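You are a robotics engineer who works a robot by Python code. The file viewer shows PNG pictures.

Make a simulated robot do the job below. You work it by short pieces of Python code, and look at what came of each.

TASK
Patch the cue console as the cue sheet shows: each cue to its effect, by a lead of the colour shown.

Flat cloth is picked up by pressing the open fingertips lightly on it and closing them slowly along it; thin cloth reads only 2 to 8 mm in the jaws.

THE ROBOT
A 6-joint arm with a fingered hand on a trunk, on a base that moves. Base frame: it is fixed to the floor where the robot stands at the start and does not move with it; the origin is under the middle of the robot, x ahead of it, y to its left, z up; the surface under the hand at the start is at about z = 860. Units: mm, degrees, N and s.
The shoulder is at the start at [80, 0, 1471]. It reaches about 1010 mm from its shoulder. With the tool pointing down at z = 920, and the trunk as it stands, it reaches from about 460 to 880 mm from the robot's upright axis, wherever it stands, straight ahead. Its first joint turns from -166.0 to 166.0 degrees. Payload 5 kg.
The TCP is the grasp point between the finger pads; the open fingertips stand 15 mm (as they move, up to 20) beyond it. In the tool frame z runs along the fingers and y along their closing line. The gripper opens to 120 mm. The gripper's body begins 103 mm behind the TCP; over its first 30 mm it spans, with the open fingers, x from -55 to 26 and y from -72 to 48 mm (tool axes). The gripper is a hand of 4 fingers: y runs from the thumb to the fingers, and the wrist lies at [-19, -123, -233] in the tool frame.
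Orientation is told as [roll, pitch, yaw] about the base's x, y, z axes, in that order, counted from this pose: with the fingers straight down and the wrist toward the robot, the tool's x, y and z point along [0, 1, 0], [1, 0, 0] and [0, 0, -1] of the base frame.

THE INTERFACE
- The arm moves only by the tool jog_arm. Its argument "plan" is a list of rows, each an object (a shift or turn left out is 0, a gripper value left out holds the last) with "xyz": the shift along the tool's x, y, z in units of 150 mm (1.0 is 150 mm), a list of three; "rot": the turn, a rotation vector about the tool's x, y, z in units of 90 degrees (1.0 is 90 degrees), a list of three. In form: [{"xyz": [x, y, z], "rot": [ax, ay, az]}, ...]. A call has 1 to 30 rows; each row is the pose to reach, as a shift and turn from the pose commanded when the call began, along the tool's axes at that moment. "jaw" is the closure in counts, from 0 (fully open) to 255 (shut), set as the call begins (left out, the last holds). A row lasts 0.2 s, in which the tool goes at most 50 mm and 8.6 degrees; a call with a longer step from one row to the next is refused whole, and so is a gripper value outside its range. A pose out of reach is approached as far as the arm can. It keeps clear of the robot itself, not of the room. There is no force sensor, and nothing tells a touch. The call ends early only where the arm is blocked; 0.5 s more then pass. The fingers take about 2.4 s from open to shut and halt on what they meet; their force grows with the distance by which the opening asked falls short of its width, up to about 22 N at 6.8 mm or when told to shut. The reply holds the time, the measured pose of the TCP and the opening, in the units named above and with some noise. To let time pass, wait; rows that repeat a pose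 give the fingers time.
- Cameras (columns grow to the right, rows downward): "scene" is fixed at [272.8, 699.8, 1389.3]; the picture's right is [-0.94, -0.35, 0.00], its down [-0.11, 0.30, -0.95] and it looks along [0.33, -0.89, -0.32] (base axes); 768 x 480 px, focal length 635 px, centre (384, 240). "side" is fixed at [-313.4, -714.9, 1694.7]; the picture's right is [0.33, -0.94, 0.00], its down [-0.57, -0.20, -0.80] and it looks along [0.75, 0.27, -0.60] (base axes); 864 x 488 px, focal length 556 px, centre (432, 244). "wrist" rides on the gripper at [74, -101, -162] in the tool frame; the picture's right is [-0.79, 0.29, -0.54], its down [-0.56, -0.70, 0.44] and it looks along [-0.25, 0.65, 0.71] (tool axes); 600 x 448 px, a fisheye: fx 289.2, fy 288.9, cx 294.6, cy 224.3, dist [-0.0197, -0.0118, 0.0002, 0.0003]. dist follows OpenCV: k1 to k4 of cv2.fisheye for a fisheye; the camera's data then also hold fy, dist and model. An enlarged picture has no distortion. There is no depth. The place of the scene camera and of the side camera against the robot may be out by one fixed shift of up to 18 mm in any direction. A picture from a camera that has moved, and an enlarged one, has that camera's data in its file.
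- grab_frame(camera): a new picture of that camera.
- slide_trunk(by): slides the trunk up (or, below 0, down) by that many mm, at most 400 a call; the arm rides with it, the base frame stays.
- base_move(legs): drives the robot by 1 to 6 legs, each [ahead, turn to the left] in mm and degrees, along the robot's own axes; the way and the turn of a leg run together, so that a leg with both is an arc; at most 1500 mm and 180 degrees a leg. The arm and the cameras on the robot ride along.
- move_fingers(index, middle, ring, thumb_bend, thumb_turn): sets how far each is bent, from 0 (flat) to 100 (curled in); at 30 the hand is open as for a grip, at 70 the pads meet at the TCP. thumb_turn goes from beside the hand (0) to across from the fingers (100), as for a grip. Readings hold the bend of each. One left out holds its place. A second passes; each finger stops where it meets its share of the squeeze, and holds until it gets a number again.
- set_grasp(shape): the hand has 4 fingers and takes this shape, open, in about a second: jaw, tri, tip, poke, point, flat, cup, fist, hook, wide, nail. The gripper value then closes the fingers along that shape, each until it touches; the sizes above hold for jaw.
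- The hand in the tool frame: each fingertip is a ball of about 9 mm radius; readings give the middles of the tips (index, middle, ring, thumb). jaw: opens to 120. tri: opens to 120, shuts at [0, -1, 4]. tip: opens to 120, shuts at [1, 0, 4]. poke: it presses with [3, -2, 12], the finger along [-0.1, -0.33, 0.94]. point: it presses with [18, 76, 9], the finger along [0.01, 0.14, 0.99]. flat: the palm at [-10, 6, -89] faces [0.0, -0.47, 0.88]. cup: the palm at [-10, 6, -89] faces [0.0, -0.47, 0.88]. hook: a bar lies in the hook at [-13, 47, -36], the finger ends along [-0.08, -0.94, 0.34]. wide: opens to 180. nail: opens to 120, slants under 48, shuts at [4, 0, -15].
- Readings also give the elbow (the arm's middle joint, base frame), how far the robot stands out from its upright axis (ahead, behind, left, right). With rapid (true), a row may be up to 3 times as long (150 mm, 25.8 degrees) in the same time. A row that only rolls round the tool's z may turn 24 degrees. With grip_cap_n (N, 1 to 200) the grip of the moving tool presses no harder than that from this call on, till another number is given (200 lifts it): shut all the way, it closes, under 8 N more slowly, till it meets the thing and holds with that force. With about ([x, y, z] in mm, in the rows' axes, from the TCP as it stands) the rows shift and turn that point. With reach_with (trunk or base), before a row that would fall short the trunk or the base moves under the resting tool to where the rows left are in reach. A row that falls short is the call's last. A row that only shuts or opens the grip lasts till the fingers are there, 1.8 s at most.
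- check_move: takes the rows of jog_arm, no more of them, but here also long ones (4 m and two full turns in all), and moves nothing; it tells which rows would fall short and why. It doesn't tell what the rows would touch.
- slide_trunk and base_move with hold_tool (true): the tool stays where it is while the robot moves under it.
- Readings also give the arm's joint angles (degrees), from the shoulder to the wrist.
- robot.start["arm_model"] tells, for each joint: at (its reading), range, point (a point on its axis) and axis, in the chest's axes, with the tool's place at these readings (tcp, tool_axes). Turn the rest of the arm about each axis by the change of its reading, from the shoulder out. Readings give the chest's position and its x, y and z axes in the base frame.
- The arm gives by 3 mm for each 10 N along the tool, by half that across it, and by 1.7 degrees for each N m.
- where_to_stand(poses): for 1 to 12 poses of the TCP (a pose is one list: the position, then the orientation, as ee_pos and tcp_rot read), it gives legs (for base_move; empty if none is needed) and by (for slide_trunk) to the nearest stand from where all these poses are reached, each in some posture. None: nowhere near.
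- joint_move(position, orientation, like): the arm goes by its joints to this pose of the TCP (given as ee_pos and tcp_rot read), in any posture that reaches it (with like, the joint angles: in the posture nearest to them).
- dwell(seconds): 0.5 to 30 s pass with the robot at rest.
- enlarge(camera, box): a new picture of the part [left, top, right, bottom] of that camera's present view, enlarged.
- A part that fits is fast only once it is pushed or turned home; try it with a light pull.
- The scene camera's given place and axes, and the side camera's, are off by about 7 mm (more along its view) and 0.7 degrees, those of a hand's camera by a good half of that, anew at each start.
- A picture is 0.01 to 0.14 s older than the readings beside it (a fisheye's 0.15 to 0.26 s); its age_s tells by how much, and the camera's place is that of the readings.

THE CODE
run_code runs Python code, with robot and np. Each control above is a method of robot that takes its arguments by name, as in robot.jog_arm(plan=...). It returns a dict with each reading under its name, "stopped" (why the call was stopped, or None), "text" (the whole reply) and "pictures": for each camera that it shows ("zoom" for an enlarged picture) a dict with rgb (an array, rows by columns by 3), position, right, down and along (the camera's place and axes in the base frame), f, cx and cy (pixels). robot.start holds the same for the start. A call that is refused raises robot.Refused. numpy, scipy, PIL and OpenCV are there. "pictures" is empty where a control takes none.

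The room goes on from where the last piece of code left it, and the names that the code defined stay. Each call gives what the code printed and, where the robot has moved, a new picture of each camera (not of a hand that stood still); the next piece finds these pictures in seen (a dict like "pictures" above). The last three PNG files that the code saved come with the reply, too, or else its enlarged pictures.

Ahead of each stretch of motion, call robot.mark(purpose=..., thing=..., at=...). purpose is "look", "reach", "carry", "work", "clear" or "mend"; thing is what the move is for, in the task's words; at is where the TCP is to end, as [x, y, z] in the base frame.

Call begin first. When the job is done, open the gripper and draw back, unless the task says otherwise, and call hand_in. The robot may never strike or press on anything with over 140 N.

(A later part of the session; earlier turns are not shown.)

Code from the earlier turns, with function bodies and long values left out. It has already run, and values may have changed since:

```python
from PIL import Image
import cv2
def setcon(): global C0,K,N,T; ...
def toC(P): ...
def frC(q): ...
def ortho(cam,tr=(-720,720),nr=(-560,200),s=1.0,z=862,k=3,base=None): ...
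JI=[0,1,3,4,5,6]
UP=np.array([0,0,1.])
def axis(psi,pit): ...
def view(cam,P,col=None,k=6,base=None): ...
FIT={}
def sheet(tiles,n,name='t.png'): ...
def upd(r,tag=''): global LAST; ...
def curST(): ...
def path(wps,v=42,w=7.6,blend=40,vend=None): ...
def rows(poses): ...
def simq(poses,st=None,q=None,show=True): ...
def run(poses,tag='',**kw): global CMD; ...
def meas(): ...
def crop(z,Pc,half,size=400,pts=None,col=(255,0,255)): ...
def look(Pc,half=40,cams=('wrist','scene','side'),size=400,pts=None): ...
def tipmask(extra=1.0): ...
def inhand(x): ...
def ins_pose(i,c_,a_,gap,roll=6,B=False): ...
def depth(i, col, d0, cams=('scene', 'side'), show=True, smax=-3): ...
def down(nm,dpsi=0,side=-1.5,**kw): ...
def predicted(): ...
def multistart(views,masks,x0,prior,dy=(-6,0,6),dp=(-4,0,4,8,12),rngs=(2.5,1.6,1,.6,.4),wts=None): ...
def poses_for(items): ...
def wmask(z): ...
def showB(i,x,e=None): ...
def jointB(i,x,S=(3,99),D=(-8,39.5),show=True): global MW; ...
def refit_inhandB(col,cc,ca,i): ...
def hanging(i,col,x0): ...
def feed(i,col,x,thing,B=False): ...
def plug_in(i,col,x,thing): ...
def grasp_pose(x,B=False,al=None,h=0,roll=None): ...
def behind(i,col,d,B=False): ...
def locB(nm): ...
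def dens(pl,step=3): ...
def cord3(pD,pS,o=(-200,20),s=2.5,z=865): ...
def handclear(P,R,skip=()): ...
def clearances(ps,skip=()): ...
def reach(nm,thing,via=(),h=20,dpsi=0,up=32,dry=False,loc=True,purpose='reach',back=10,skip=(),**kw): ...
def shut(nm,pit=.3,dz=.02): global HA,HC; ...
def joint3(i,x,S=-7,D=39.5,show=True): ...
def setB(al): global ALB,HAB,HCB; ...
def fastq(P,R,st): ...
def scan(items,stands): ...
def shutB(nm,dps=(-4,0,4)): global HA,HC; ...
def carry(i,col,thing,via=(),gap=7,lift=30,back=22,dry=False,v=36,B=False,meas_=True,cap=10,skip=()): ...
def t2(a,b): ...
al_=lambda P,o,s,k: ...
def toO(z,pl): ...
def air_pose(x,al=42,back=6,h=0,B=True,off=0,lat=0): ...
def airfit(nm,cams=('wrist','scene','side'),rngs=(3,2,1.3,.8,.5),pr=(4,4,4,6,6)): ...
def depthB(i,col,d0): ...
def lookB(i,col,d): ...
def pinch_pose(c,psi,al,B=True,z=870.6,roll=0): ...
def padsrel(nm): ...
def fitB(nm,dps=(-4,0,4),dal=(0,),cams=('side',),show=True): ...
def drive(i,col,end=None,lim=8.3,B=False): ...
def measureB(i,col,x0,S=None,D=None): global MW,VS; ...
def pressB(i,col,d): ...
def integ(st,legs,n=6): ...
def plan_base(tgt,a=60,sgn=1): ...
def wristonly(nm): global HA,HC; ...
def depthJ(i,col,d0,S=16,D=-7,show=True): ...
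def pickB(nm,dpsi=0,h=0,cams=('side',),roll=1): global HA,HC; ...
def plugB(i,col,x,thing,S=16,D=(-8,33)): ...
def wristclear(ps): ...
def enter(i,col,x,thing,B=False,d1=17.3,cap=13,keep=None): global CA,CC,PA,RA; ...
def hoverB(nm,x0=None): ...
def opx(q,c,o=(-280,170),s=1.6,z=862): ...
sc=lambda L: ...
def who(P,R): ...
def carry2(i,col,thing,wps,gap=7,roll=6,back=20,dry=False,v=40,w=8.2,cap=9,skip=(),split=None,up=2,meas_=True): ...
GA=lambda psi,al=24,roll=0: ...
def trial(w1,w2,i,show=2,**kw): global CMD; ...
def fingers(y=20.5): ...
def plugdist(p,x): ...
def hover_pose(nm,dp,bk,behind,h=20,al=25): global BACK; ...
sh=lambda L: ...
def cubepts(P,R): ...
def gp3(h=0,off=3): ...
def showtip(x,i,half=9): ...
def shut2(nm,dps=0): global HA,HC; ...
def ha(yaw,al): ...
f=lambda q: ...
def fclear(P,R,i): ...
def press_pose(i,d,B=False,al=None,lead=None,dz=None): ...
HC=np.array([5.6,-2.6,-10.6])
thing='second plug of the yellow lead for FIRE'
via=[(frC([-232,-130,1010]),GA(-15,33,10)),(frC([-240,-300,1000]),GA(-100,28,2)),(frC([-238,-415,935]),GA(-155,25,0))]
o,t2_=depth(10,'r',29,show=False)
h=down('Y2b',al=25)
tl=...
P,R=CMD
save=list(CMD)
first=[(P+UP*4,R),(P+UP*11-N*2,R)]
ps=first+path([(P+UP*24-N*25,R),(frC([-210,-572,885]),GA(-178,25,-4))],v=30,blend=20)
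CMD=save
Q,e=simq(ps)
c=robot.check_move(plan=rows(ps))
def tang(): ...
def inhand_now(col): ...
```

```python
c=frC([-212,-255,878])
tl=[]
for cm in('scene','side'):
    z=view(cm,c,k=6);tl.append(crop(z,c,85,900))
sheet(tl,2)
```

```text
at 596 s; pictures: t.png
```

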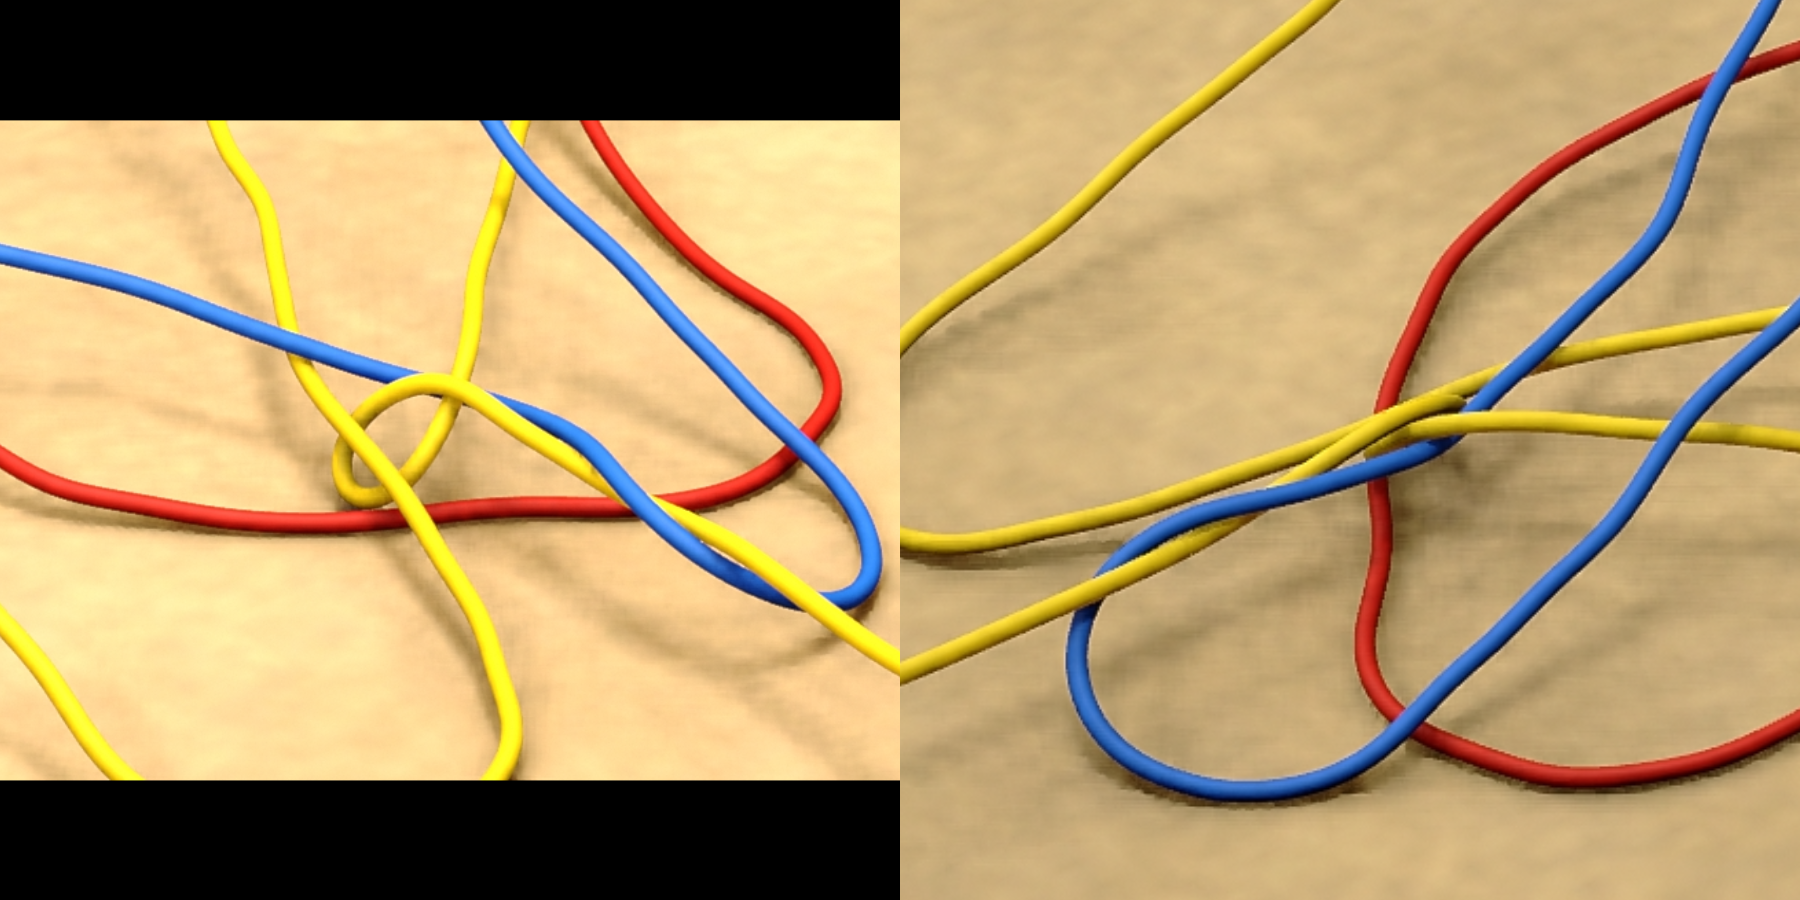

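```python
ps=path([(frC([-212,-625,903]),GA(-176,25,-4))],v=16);Q,e=simq(ps);c=robot.check_move(plan=rows(ps));assert e<1 and 'every row' in c['text']
run(ps,'draw');inhand_now('y');tang()
c=frC([-180,-265,885]);sheet([crop(view(cm,c,k=5),c,100,700) for cm in('scene','side')],2)
```

```text
rows 6 maxerr 0.0 qmin [-45. -15. 127.  38. -93. -22.] qmax [-37. -11. 133.  43. -89. -13.] maxstep 2 elbow [ 167. -686.  967.]
t=597.0 stop=None C=[-211.7 -624.4  903.4] w=7.5 q=[-45.0, -15.2, 0.0, 133.3, 38.6, -88.5, -13.4] chest=[-22.8, -197.5, 1373.9] err(C)=[0.3 0.6 0.4] rot=[-0.19  0.1  -0.07]
   tips [[4.9, 11.1, -14.6], [-11.3, -3.0, -69.4], [-33.1, -4.7, -77.0], [2.5, -16.3, -17.2]] bend [74.0, 100.0, 100.0, 48.0, 100.0]
in hand 52 [  5.34  -3.09 -10.7 ] [ 0.91 -0.1   0.4 ]
at 598 s; pictures: scene, wrist, side, o.png, t.png
```

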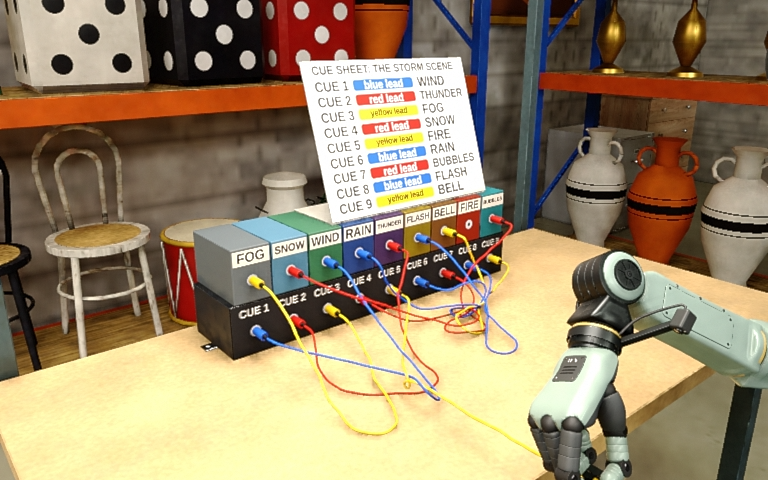

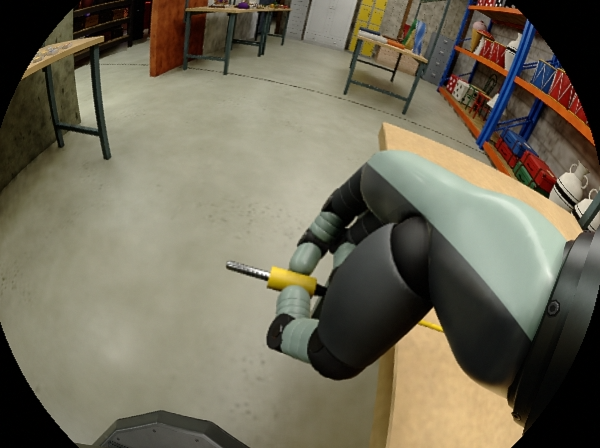

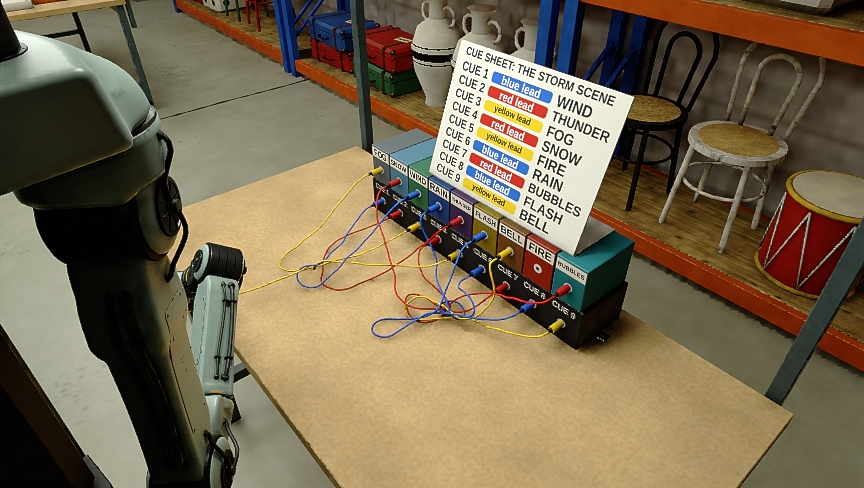

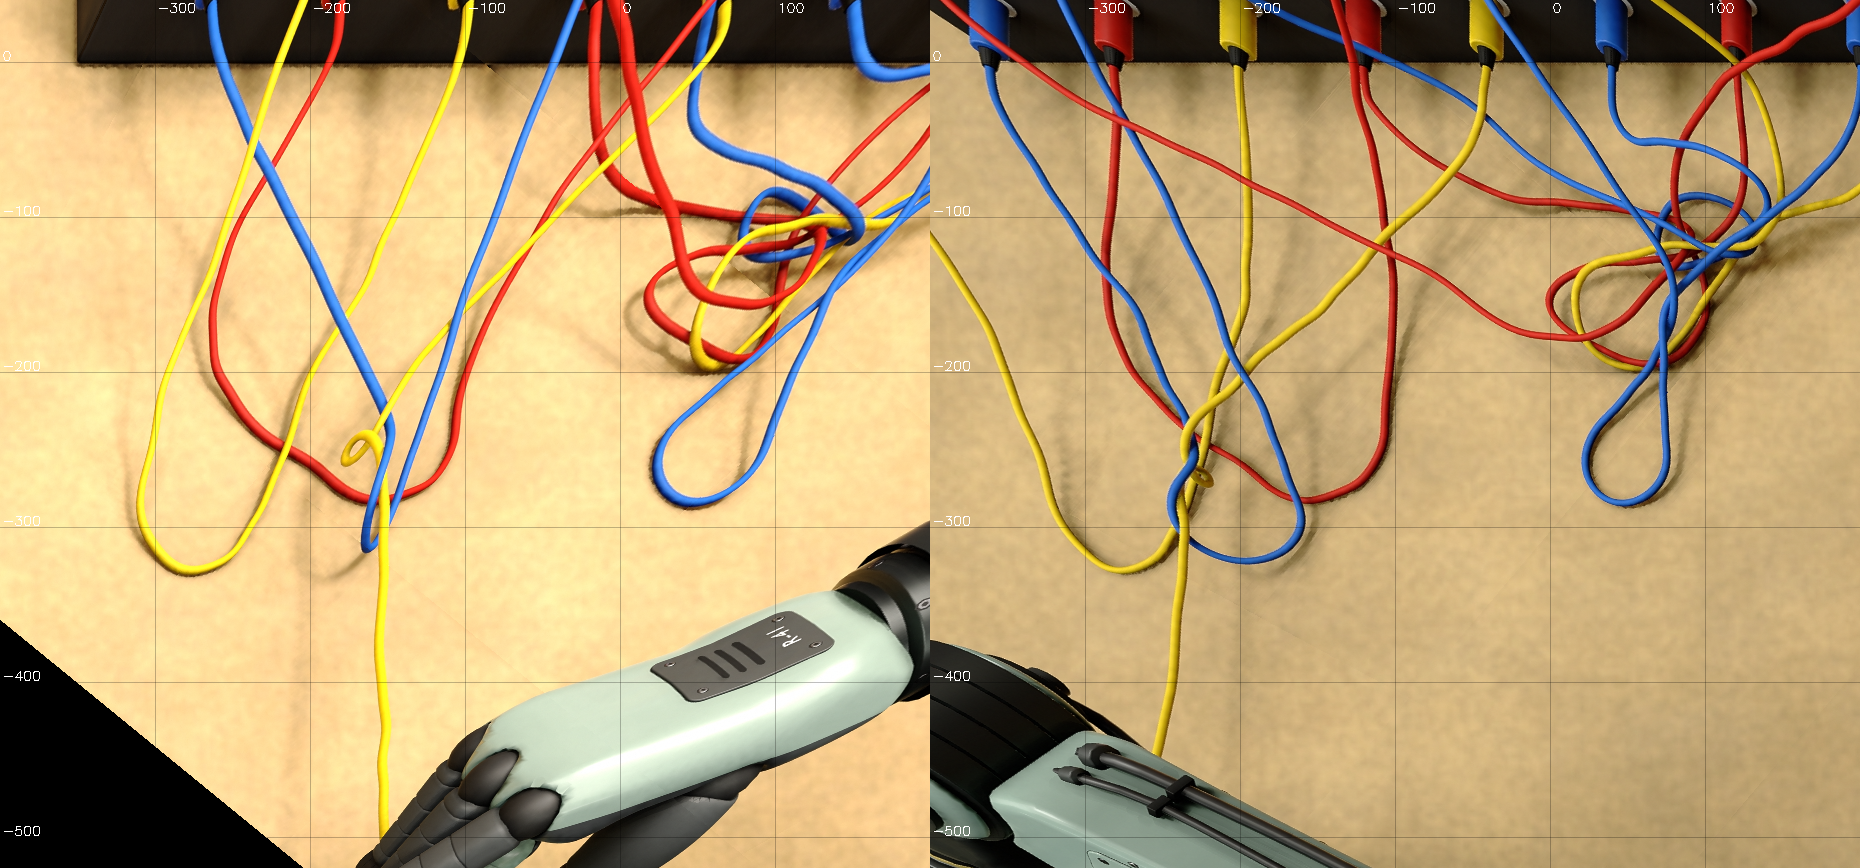

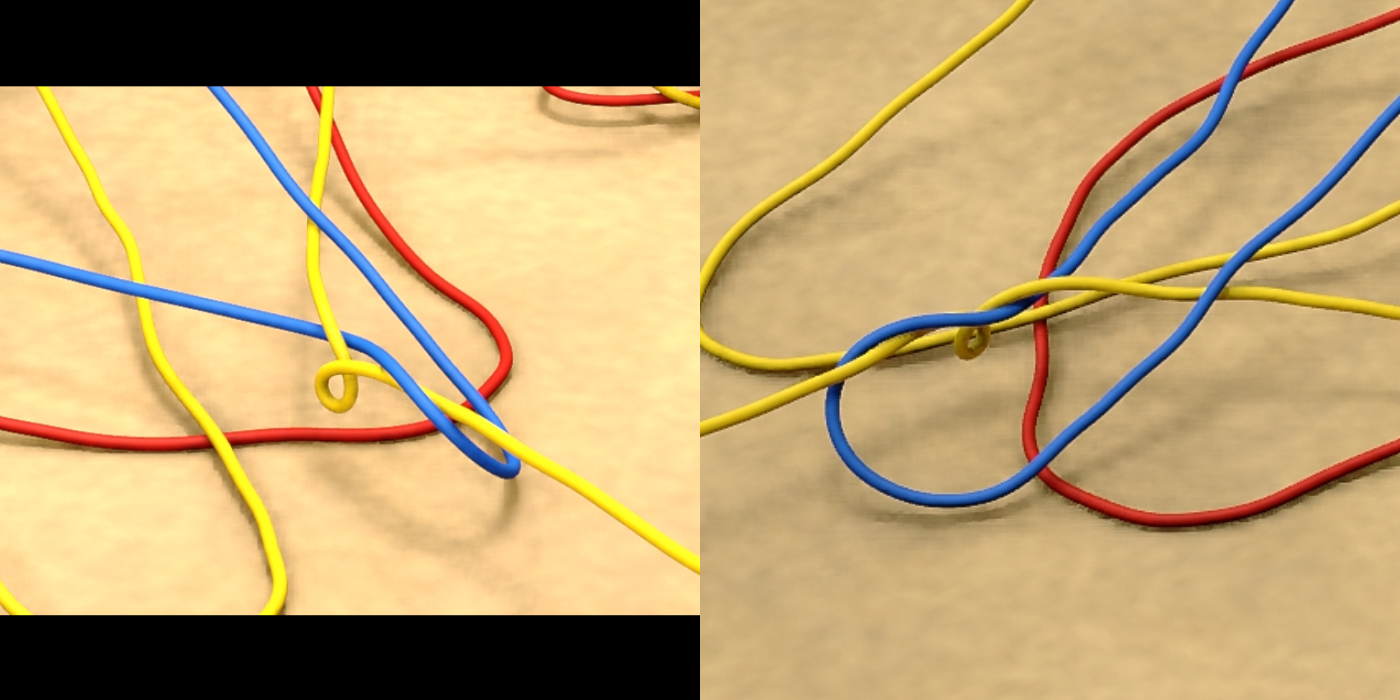

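```python
ps=path([(frC([-172,-662,905]),GA(-172,25,-4))],v=16);Q,e=simq(ps);c=robot.check_move(plan=rows(ps));print(c['text'][:200]);assert e<1 and 'every row' in c['text']
run(ps,'draw');inhand_now('y');tang()
c=frC([-150,-295,890]);sheet([crop(view(cm,c,k=5),c,100,700) for cm in('scene','side')],2)
```

```text
rows 6 maxerr 0.0 qmin [-49. -26. 134.  34. -88. -13.] qmax [-45. -16. 141.  38. -82.  -9.] maxstep 2 elbow [ 201. -701.  972.]
would fall short: row 3, 4, 5, 6 (row 3: the arm would meet the robot's body; short by 8.0 mm and 1.0 degrees; no clear posture reaches the last pose from here; it does with the base 100.0 mm ahead an
Traceback (most recent call last):
  File "code246", line 1, in <module>
    ps=path([(frC([-172,-662,905]),GA(-172,25,-4))],v=16);Q,e=simq(ps);c=robot.check_move(plan=rows(ps));print(c['text'][:200]);assert e<1 and 'every row' in c['text']
                                                                                                                                       ^^^^^^^^^^^^^^^^^^^^^^^^^^^^^^^^
AssertionError
at 598 s; pictures: scene, wrist, side
```

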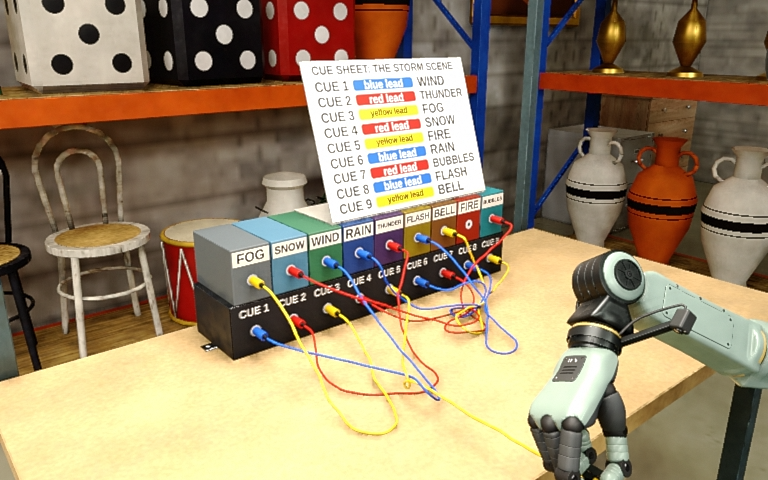

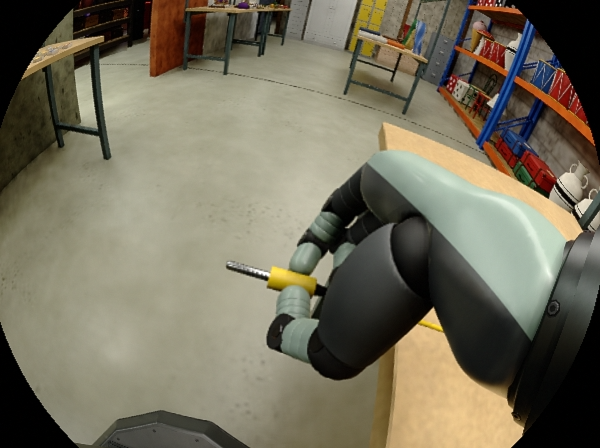

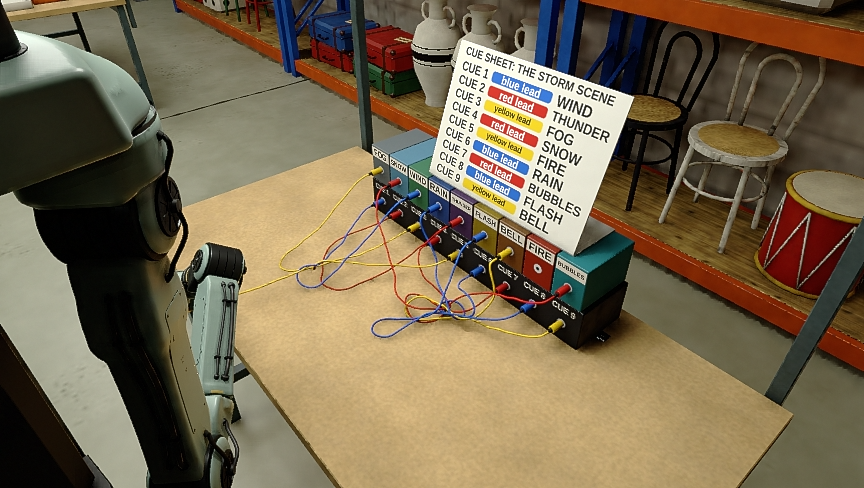

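```python
def tryp(wps,v=42,w=8.2,show=3):
    ps=path(wps,v=v,w=w,blend=40);Q,e=simq(ps)
    for p,q in list(zip(ps,Q))[::show]: print(toC(p[0]).round(),q[JI].round())
    print(len(ps),[robot.check_move(plan=rows(ps[k:k+30]))['text'][:160] for k in range(0,len(ps),30)]);return ps
ps=tryp([(frC([-210,-520,950]),GA(-155,26,-4)),(frC([-170,-400,990]),GA(-100,28,0)),(frC([-70,-290,1000]),GA(-35,34,8)),(frC([90,-230,1000]),GA(12,36,14))])
```

```text
rows 26 maxerr 37.8 qmin [ -43.  -15.  133.  -48. -115.  -12.] qmax [-17.   6. 147.  38. -88. 114.] maxstep 7 elbow [ 140. -661.  965.]
[-212. -610.  910.] [-43. -15. 134.  38. -89. -12.]
[-207. -514.  952.] [-32. -11. 139.  33. -91.   1.]
[-190. -461.  970.] [-31. -13. 144.  19. -88.  19.]
[-173. -409.  987.] [-34. -11. 147.   1. -90.  40.]
[-140. -367.  993.] [-36. -11. 147. -15. -93.  60.]
[-105. -328.  997.] [ -37.   -8.  145.  -28. -100.   78.]
[ -64. -290. 1000.] [ -35.   -2.  141.  -38. -109.   93.]
[  12. -259. 1000.] [ -28.    0.  138.  -44. -115.  104.]
[  81. -233. 1000.] [ -19.    5.  134.  -47. -115.  113.]
26 ['would fall short: row 12, 13, 14, 23, 24, 25, 26 (row 12: joint 3 at its end (1 is at the shoulder); short by 18.0 mm and 8.0 degrees; the last pose is in reach']
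at 598 s; pictures: scene, wrist, side
```

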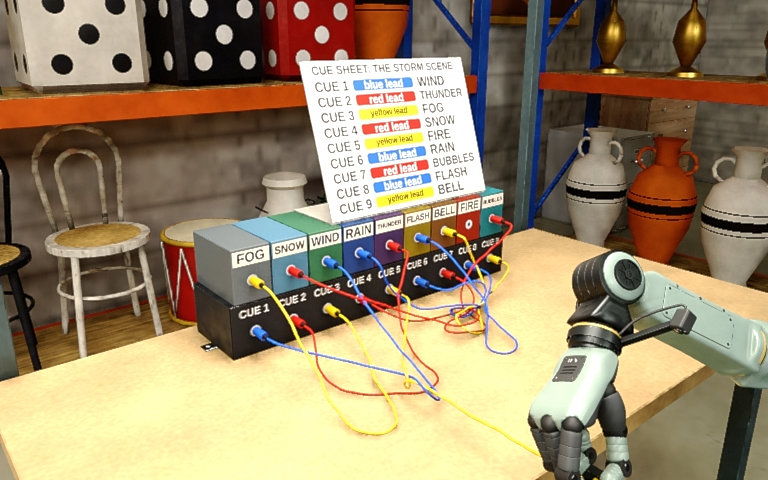

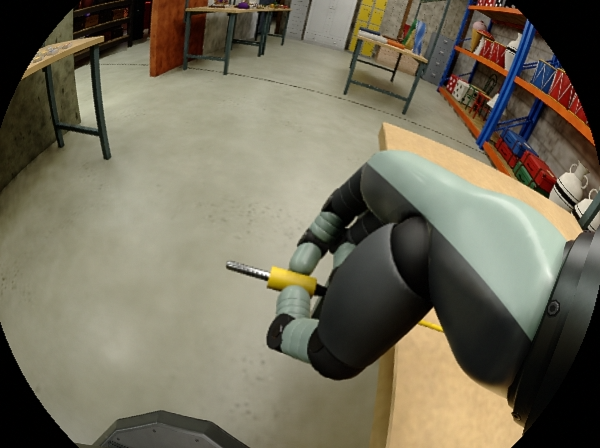

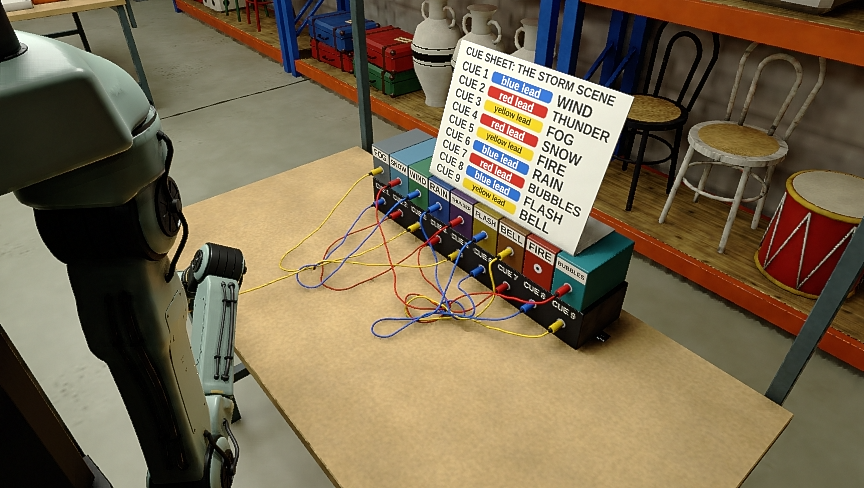

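```python
ps=tryp([(frC([-212,-510,945]),GA(-155,26,-2)),(frC([-180,-375,975]),GA(-105,24,8)),(frC([-70,-265,990]),GA(-40,33,8)),(frC([85,-215,990]),GA(3,41,10))])
```

```text
rows 25 maxerr 0.0 qmin [ -43.  -15.  132.  -47. -110.  -12.] qmax [-18.   1. 142.  38. -89. 113.] maxstep 6 elbow [ 141. -663.  965.]
[-212. -609.  909.] [-43. -15. 134.  38. -89. -12.]
[-210. -505.  946.] [-31.  -9. 136.  33. -94.   1.]
[-195. -438.  961.] [-29.  -6. 139.  20. -96.  19.]
[-177. -376.  974.] [ -29.   -1.  140.    5. -101.   37.]
[-139. -334.  981.] [-29.  -4. 142.  -8. -98.  55.]
[-100. -295.  986.] [ -30.   -4.  141.  -22. -100.   74.]
[ -49. -258.  990.] [ -29.   -2.  138.  -34. -105.   90.]
[  31. -232.  990.] [ -24.   -1.  136.  -43. -107.  105.]
[  85. -215.  990.] [ -18.    1.  132.  -47. -110.  113.]
25 ['every row is in reach\nfingertips at the last pose, as now bent (base frame): [[452.0, -409.0, 1002.0], [416.0, -376.0, 1035.0], [399.0, -361.0, 1027.0], [464.0,']
at 598 s; pictures: scene, wrist, side
```

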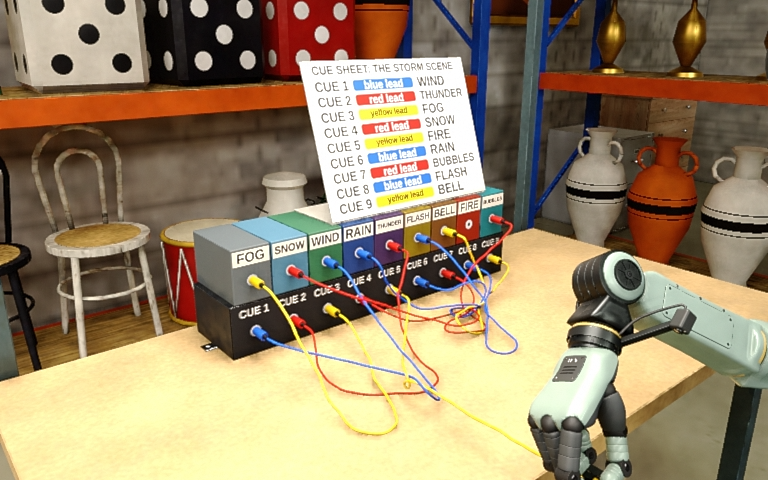

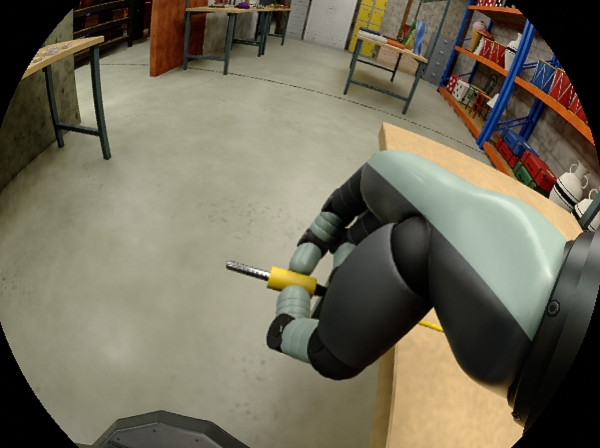

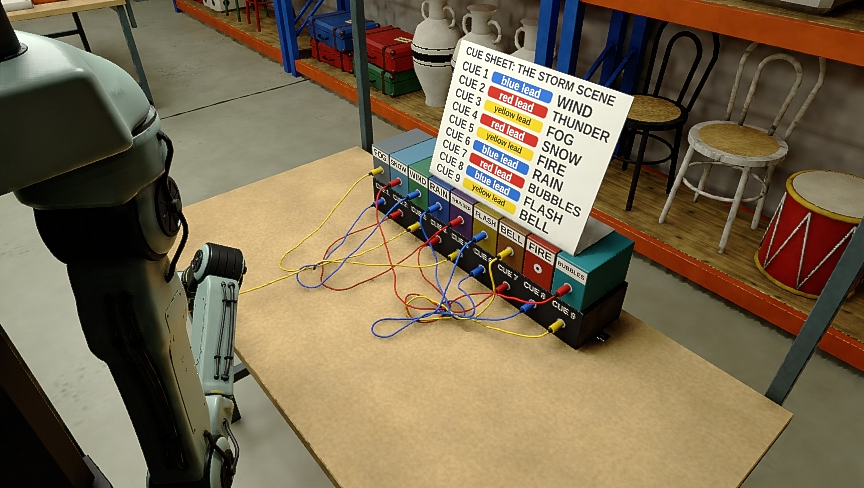

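```python
run(ps,'carry');upd(robot.dwell(seconds=0.5));inhand_now('y')
def tang2():
    a=ortho('scene',tr=(-350,350),nr=(-400,160),s=1.35,k=6);b=ortho('side',tr=(-400,300),nr=(-400,160),s=1.35,k=6)
    Image.fromarray(np.hstack([a,b])).save('o.png')
tang2()
```

```text
t=603.0 stop=None C=[  86.4 -215.1  990.6] w=5.5 q=[-18.2, 1.4, 0.0, 132.2, -47.0, -110.1, 112.5] chest=[-22.5, -197.4, 1373.9] err(C)=[ 1.4 -0.1  0.6] rot=[ 0.13 -0.32  0.  ]
   tips [[5.0, 9.9, -14.6], [-11.3, -3.0, -69.4], [-33.1, -4.7, -77.0], [2.5, -16.3, -17.2]] bend [75.0, 100.0, 100.0, 48.0, 100.0]
in hand 51 [ 6.44 -3.42 -8.13] [ 0.94 -0.1   0.34]
at 604 s; pictures: scene, wrist, side, o.png
```

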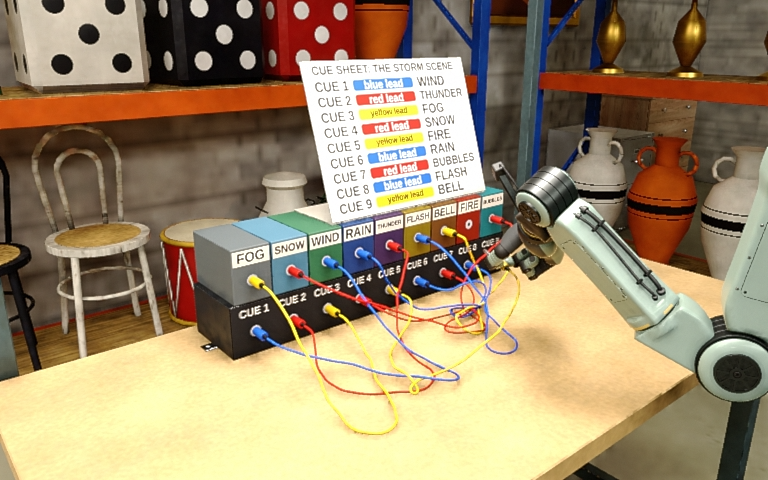

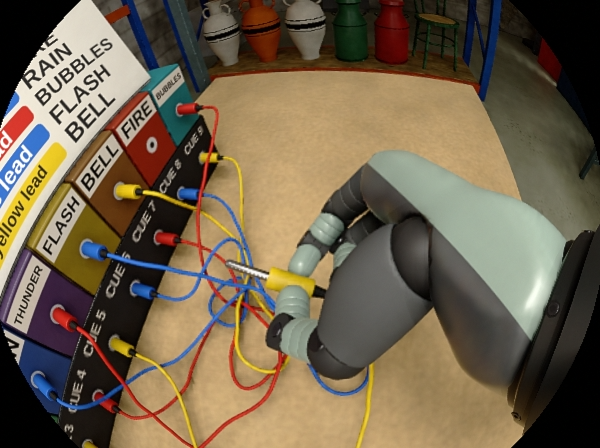

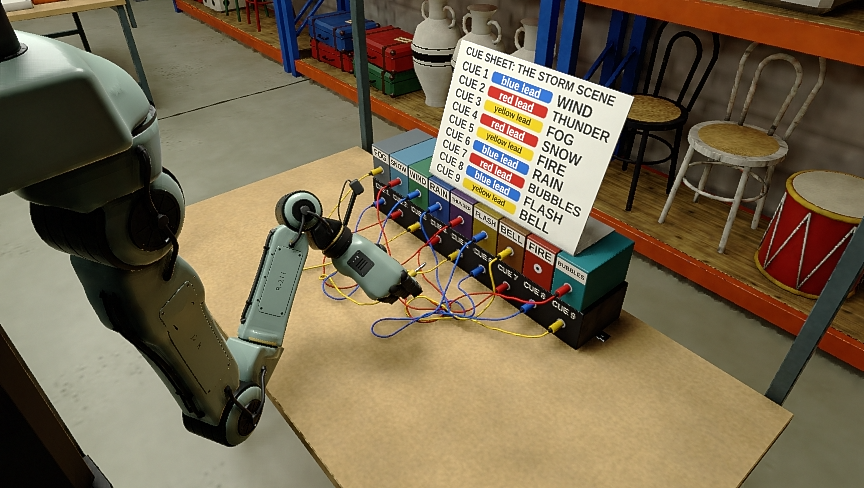

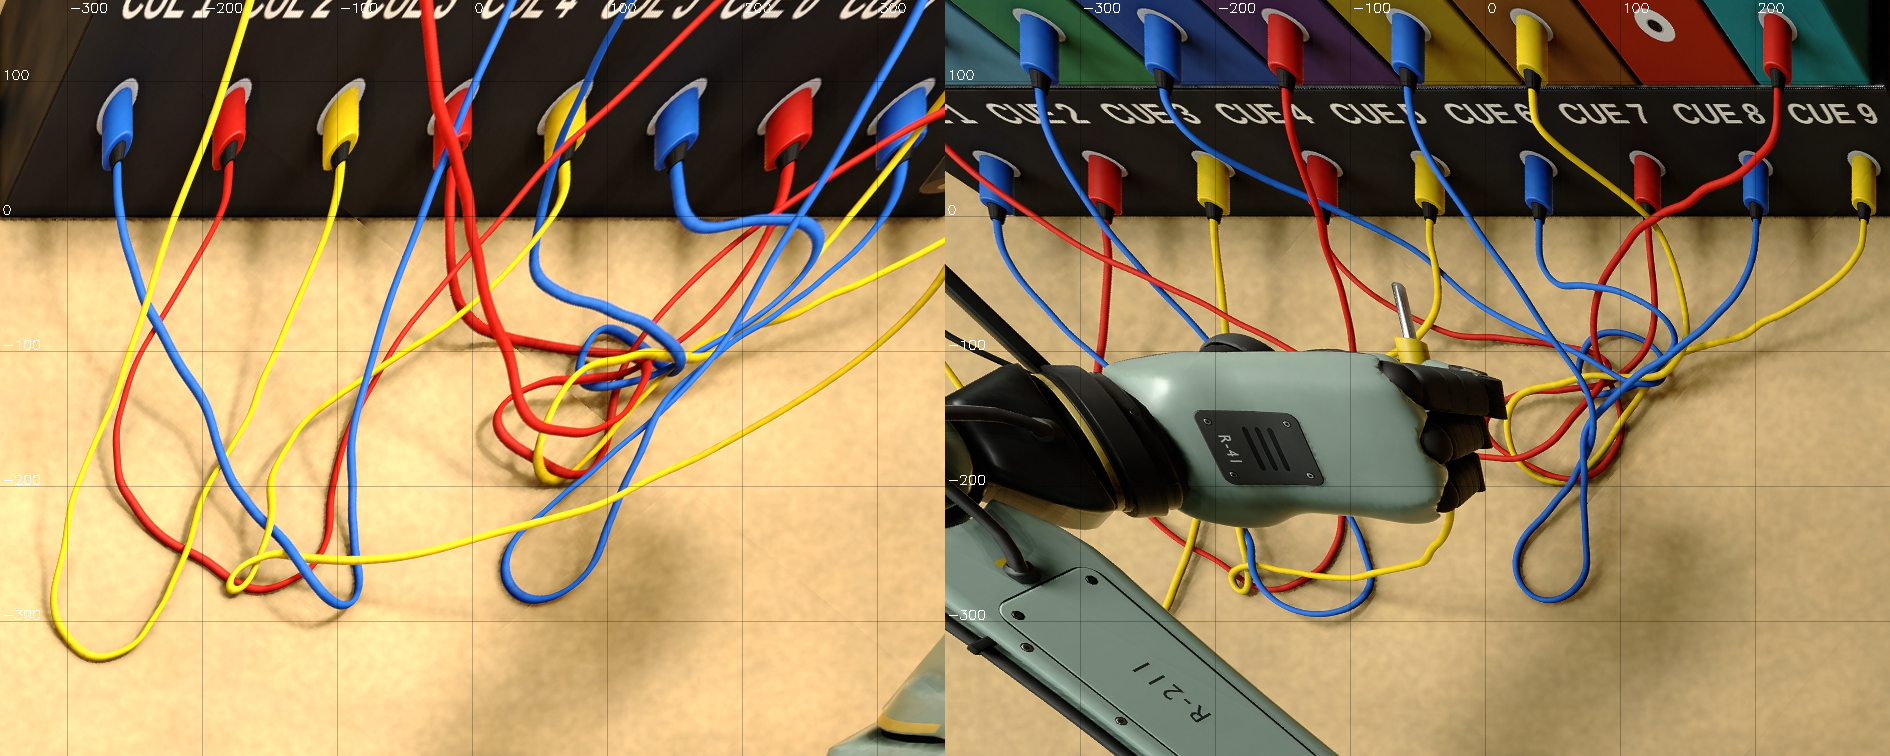

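```python
c=meas()[0]+meas()[1]@HC;sheet(look(c,38,size=560),3)
```

```text
at 604 s; pictures: t.png
```

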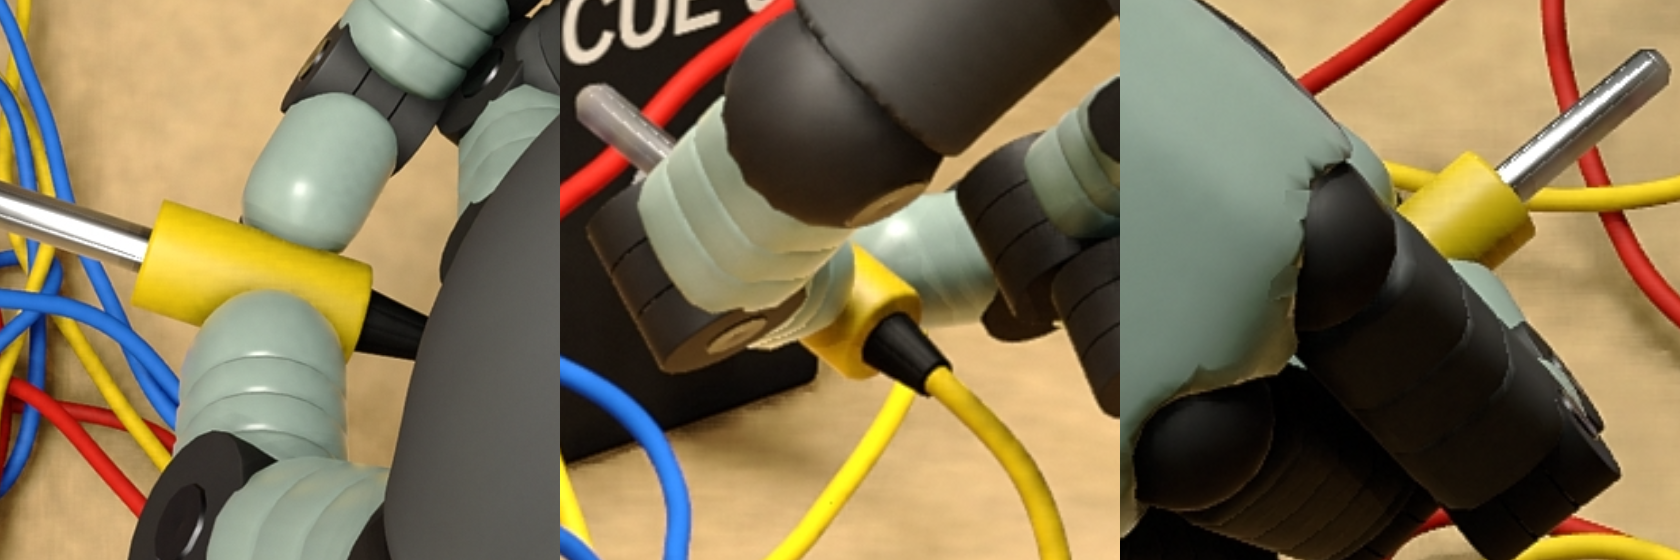

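```python
b=robot.grab_frame(camera='wrist')['pictures']['wrist'];HC,HA=np.array([6.2,-3.2,-9.]),ha(-6,20.5);x0=predicted();a=axis(*x0[3:])
vs=[view('wrist',x0[:3]+14*a,'y',k=4,base=b),view('scene',x0[:3]+15*a,'y'),view('side',x0[:3]+25*a,'y')]
out=multistart(vs,[lambda P,o,s,k:tipmask()(P,o),lambda P,o,s,k:(s<-7)|(s>34),lambda P,o,s,k:s>8],x0,(2,2,2,6,6));print([round(o[0]) for o in out[:3]],inhand(out[0][1]))
HC,HA=inhand(out[0][1])
Pi,Ri=ins_pose(16,HC,HA,8,roll=3);print(toC(Pi),fastq(Pi,Ri,curST()))
ps=tryp([(frC([245,-170,990]),GA(12,33,6))],v=26)
```

```text
[99, 99, 98] (array([ 6.89, -4.19, -9.16]), array([ 0.92, -0.07,  0.38]))
[232.06 -56.22 989.18] [   7.68   26.22    0.    101.72  -38.46 -107.11   86.33]
rows 9 maxerr 0.0 qmin [ -17.    1.  125.  -47. -110.   96.] qmax [   7.    9.  132.  -41. -108.  112.] maxstep 4 elbow [ 116. -616.  968.]
[  94. -212.  990.] [ -17.    1.  132.  -47. -110.  112.]
[ 156. -195.  990.] [  -6.    4.  131.  -44. -109.  105.]
[ 223. -176.  990.] [   4.    7.  127.  -42. -108.   98.]
9 ['every row is in reach\nfingertips at the last pose, as now bent (base frame): [[412.0, -568.0, 1003.0], [386.0, -533.0, 1042.0], [370.0, -515.0, 1037.0], [427.0,']
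at 604 s; pictures: scene, wrist, side, 2275_zoom.png, 2276_zoom.png, 2277_zoom.png
```

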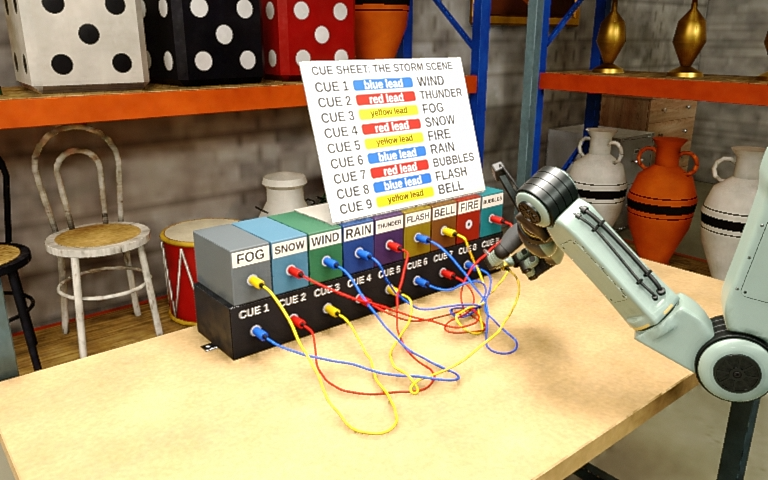

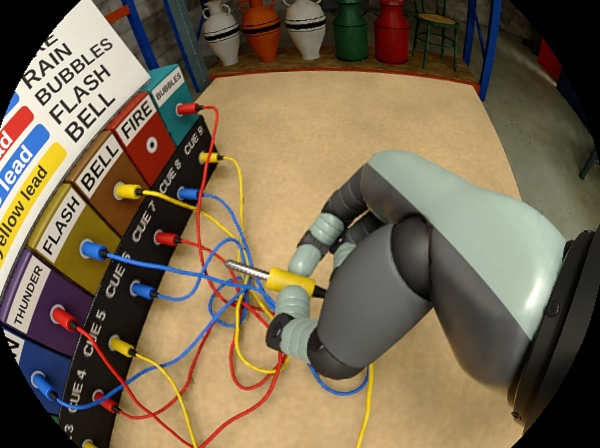

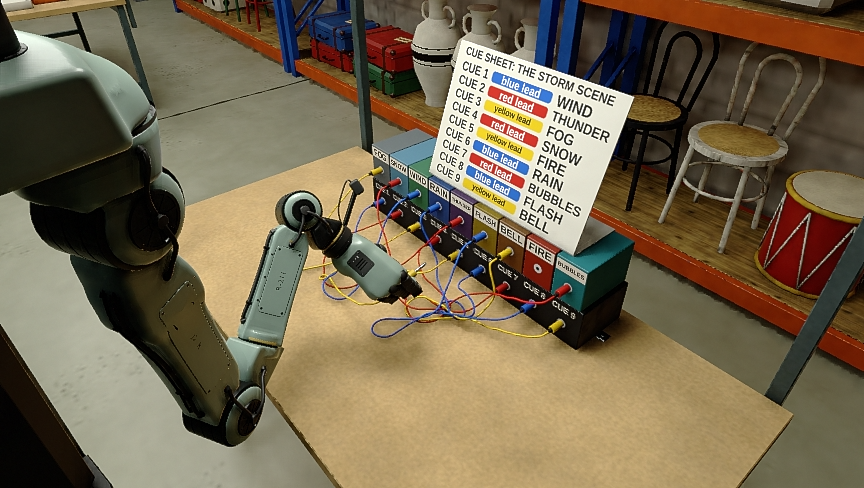

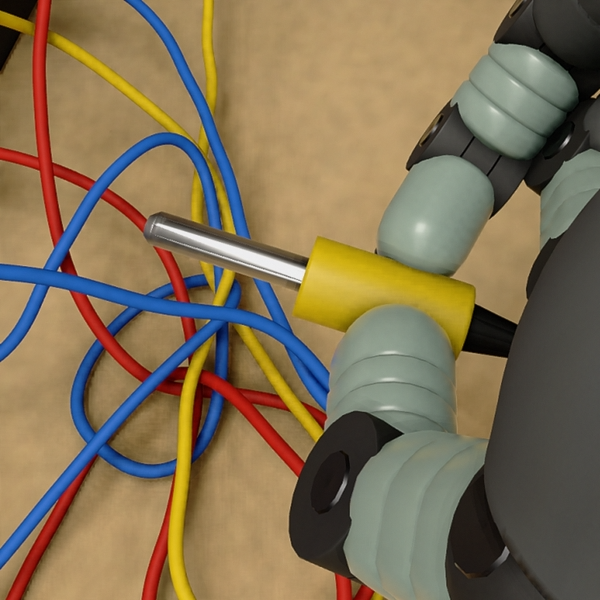

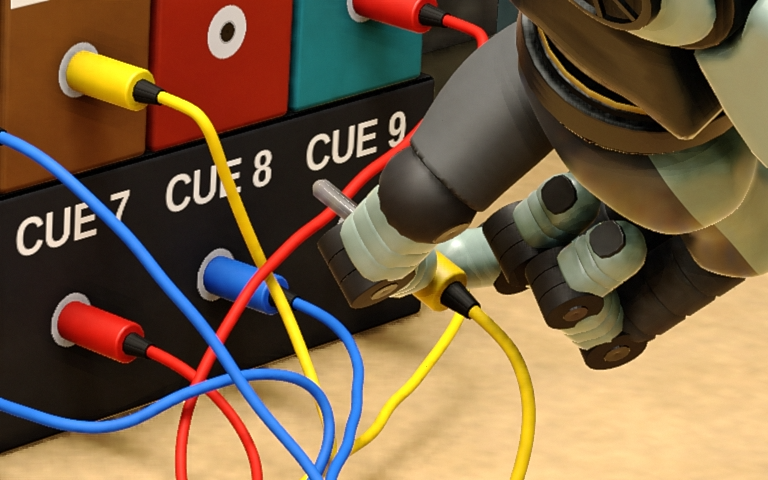

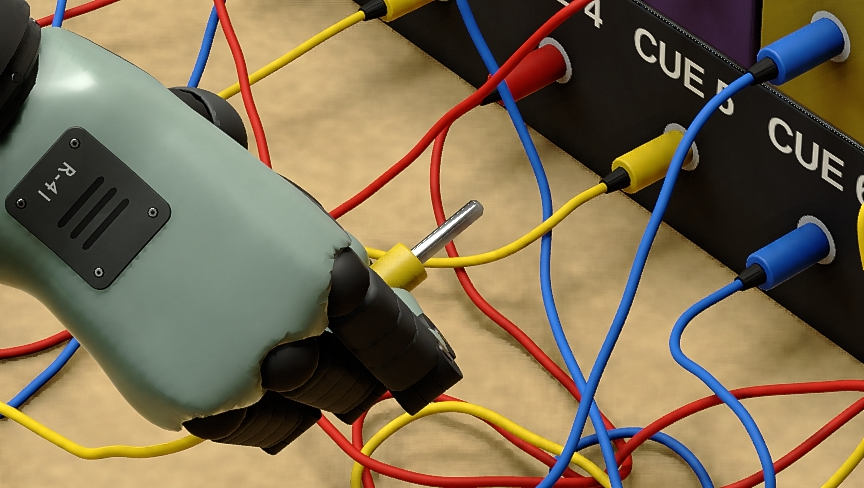

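```python
run(ps,'carry');inhand_now('y');tang2()
```

```text
t=605.8 stop=None C=[ 245.9 -169.2  989.2] w=6.8 q=[7.0, 8.9, 0.0, 125.5, -40.9, -108.1, 95.6] chest=[-22.7, -197.3, 1373.9] err(C)=[ 0.9  0.8 -0.8] rot=[ 0.22 -0.11  0.04]
   tips [[4.6, 11.1, -14.4], [-11.3, -3.0, -69.4], [-33.1, -4.7, -77.0], [4.1, -17.5, -15.9]] bend [75.0, 100.0, 100.0, 48.0, 100.0]
in hand 59 [ 7.63 -3.07 -8.93] [ 0.94 -0.04  0.34]
at 607 s; pictures: scene, wrist, side, o.png
```

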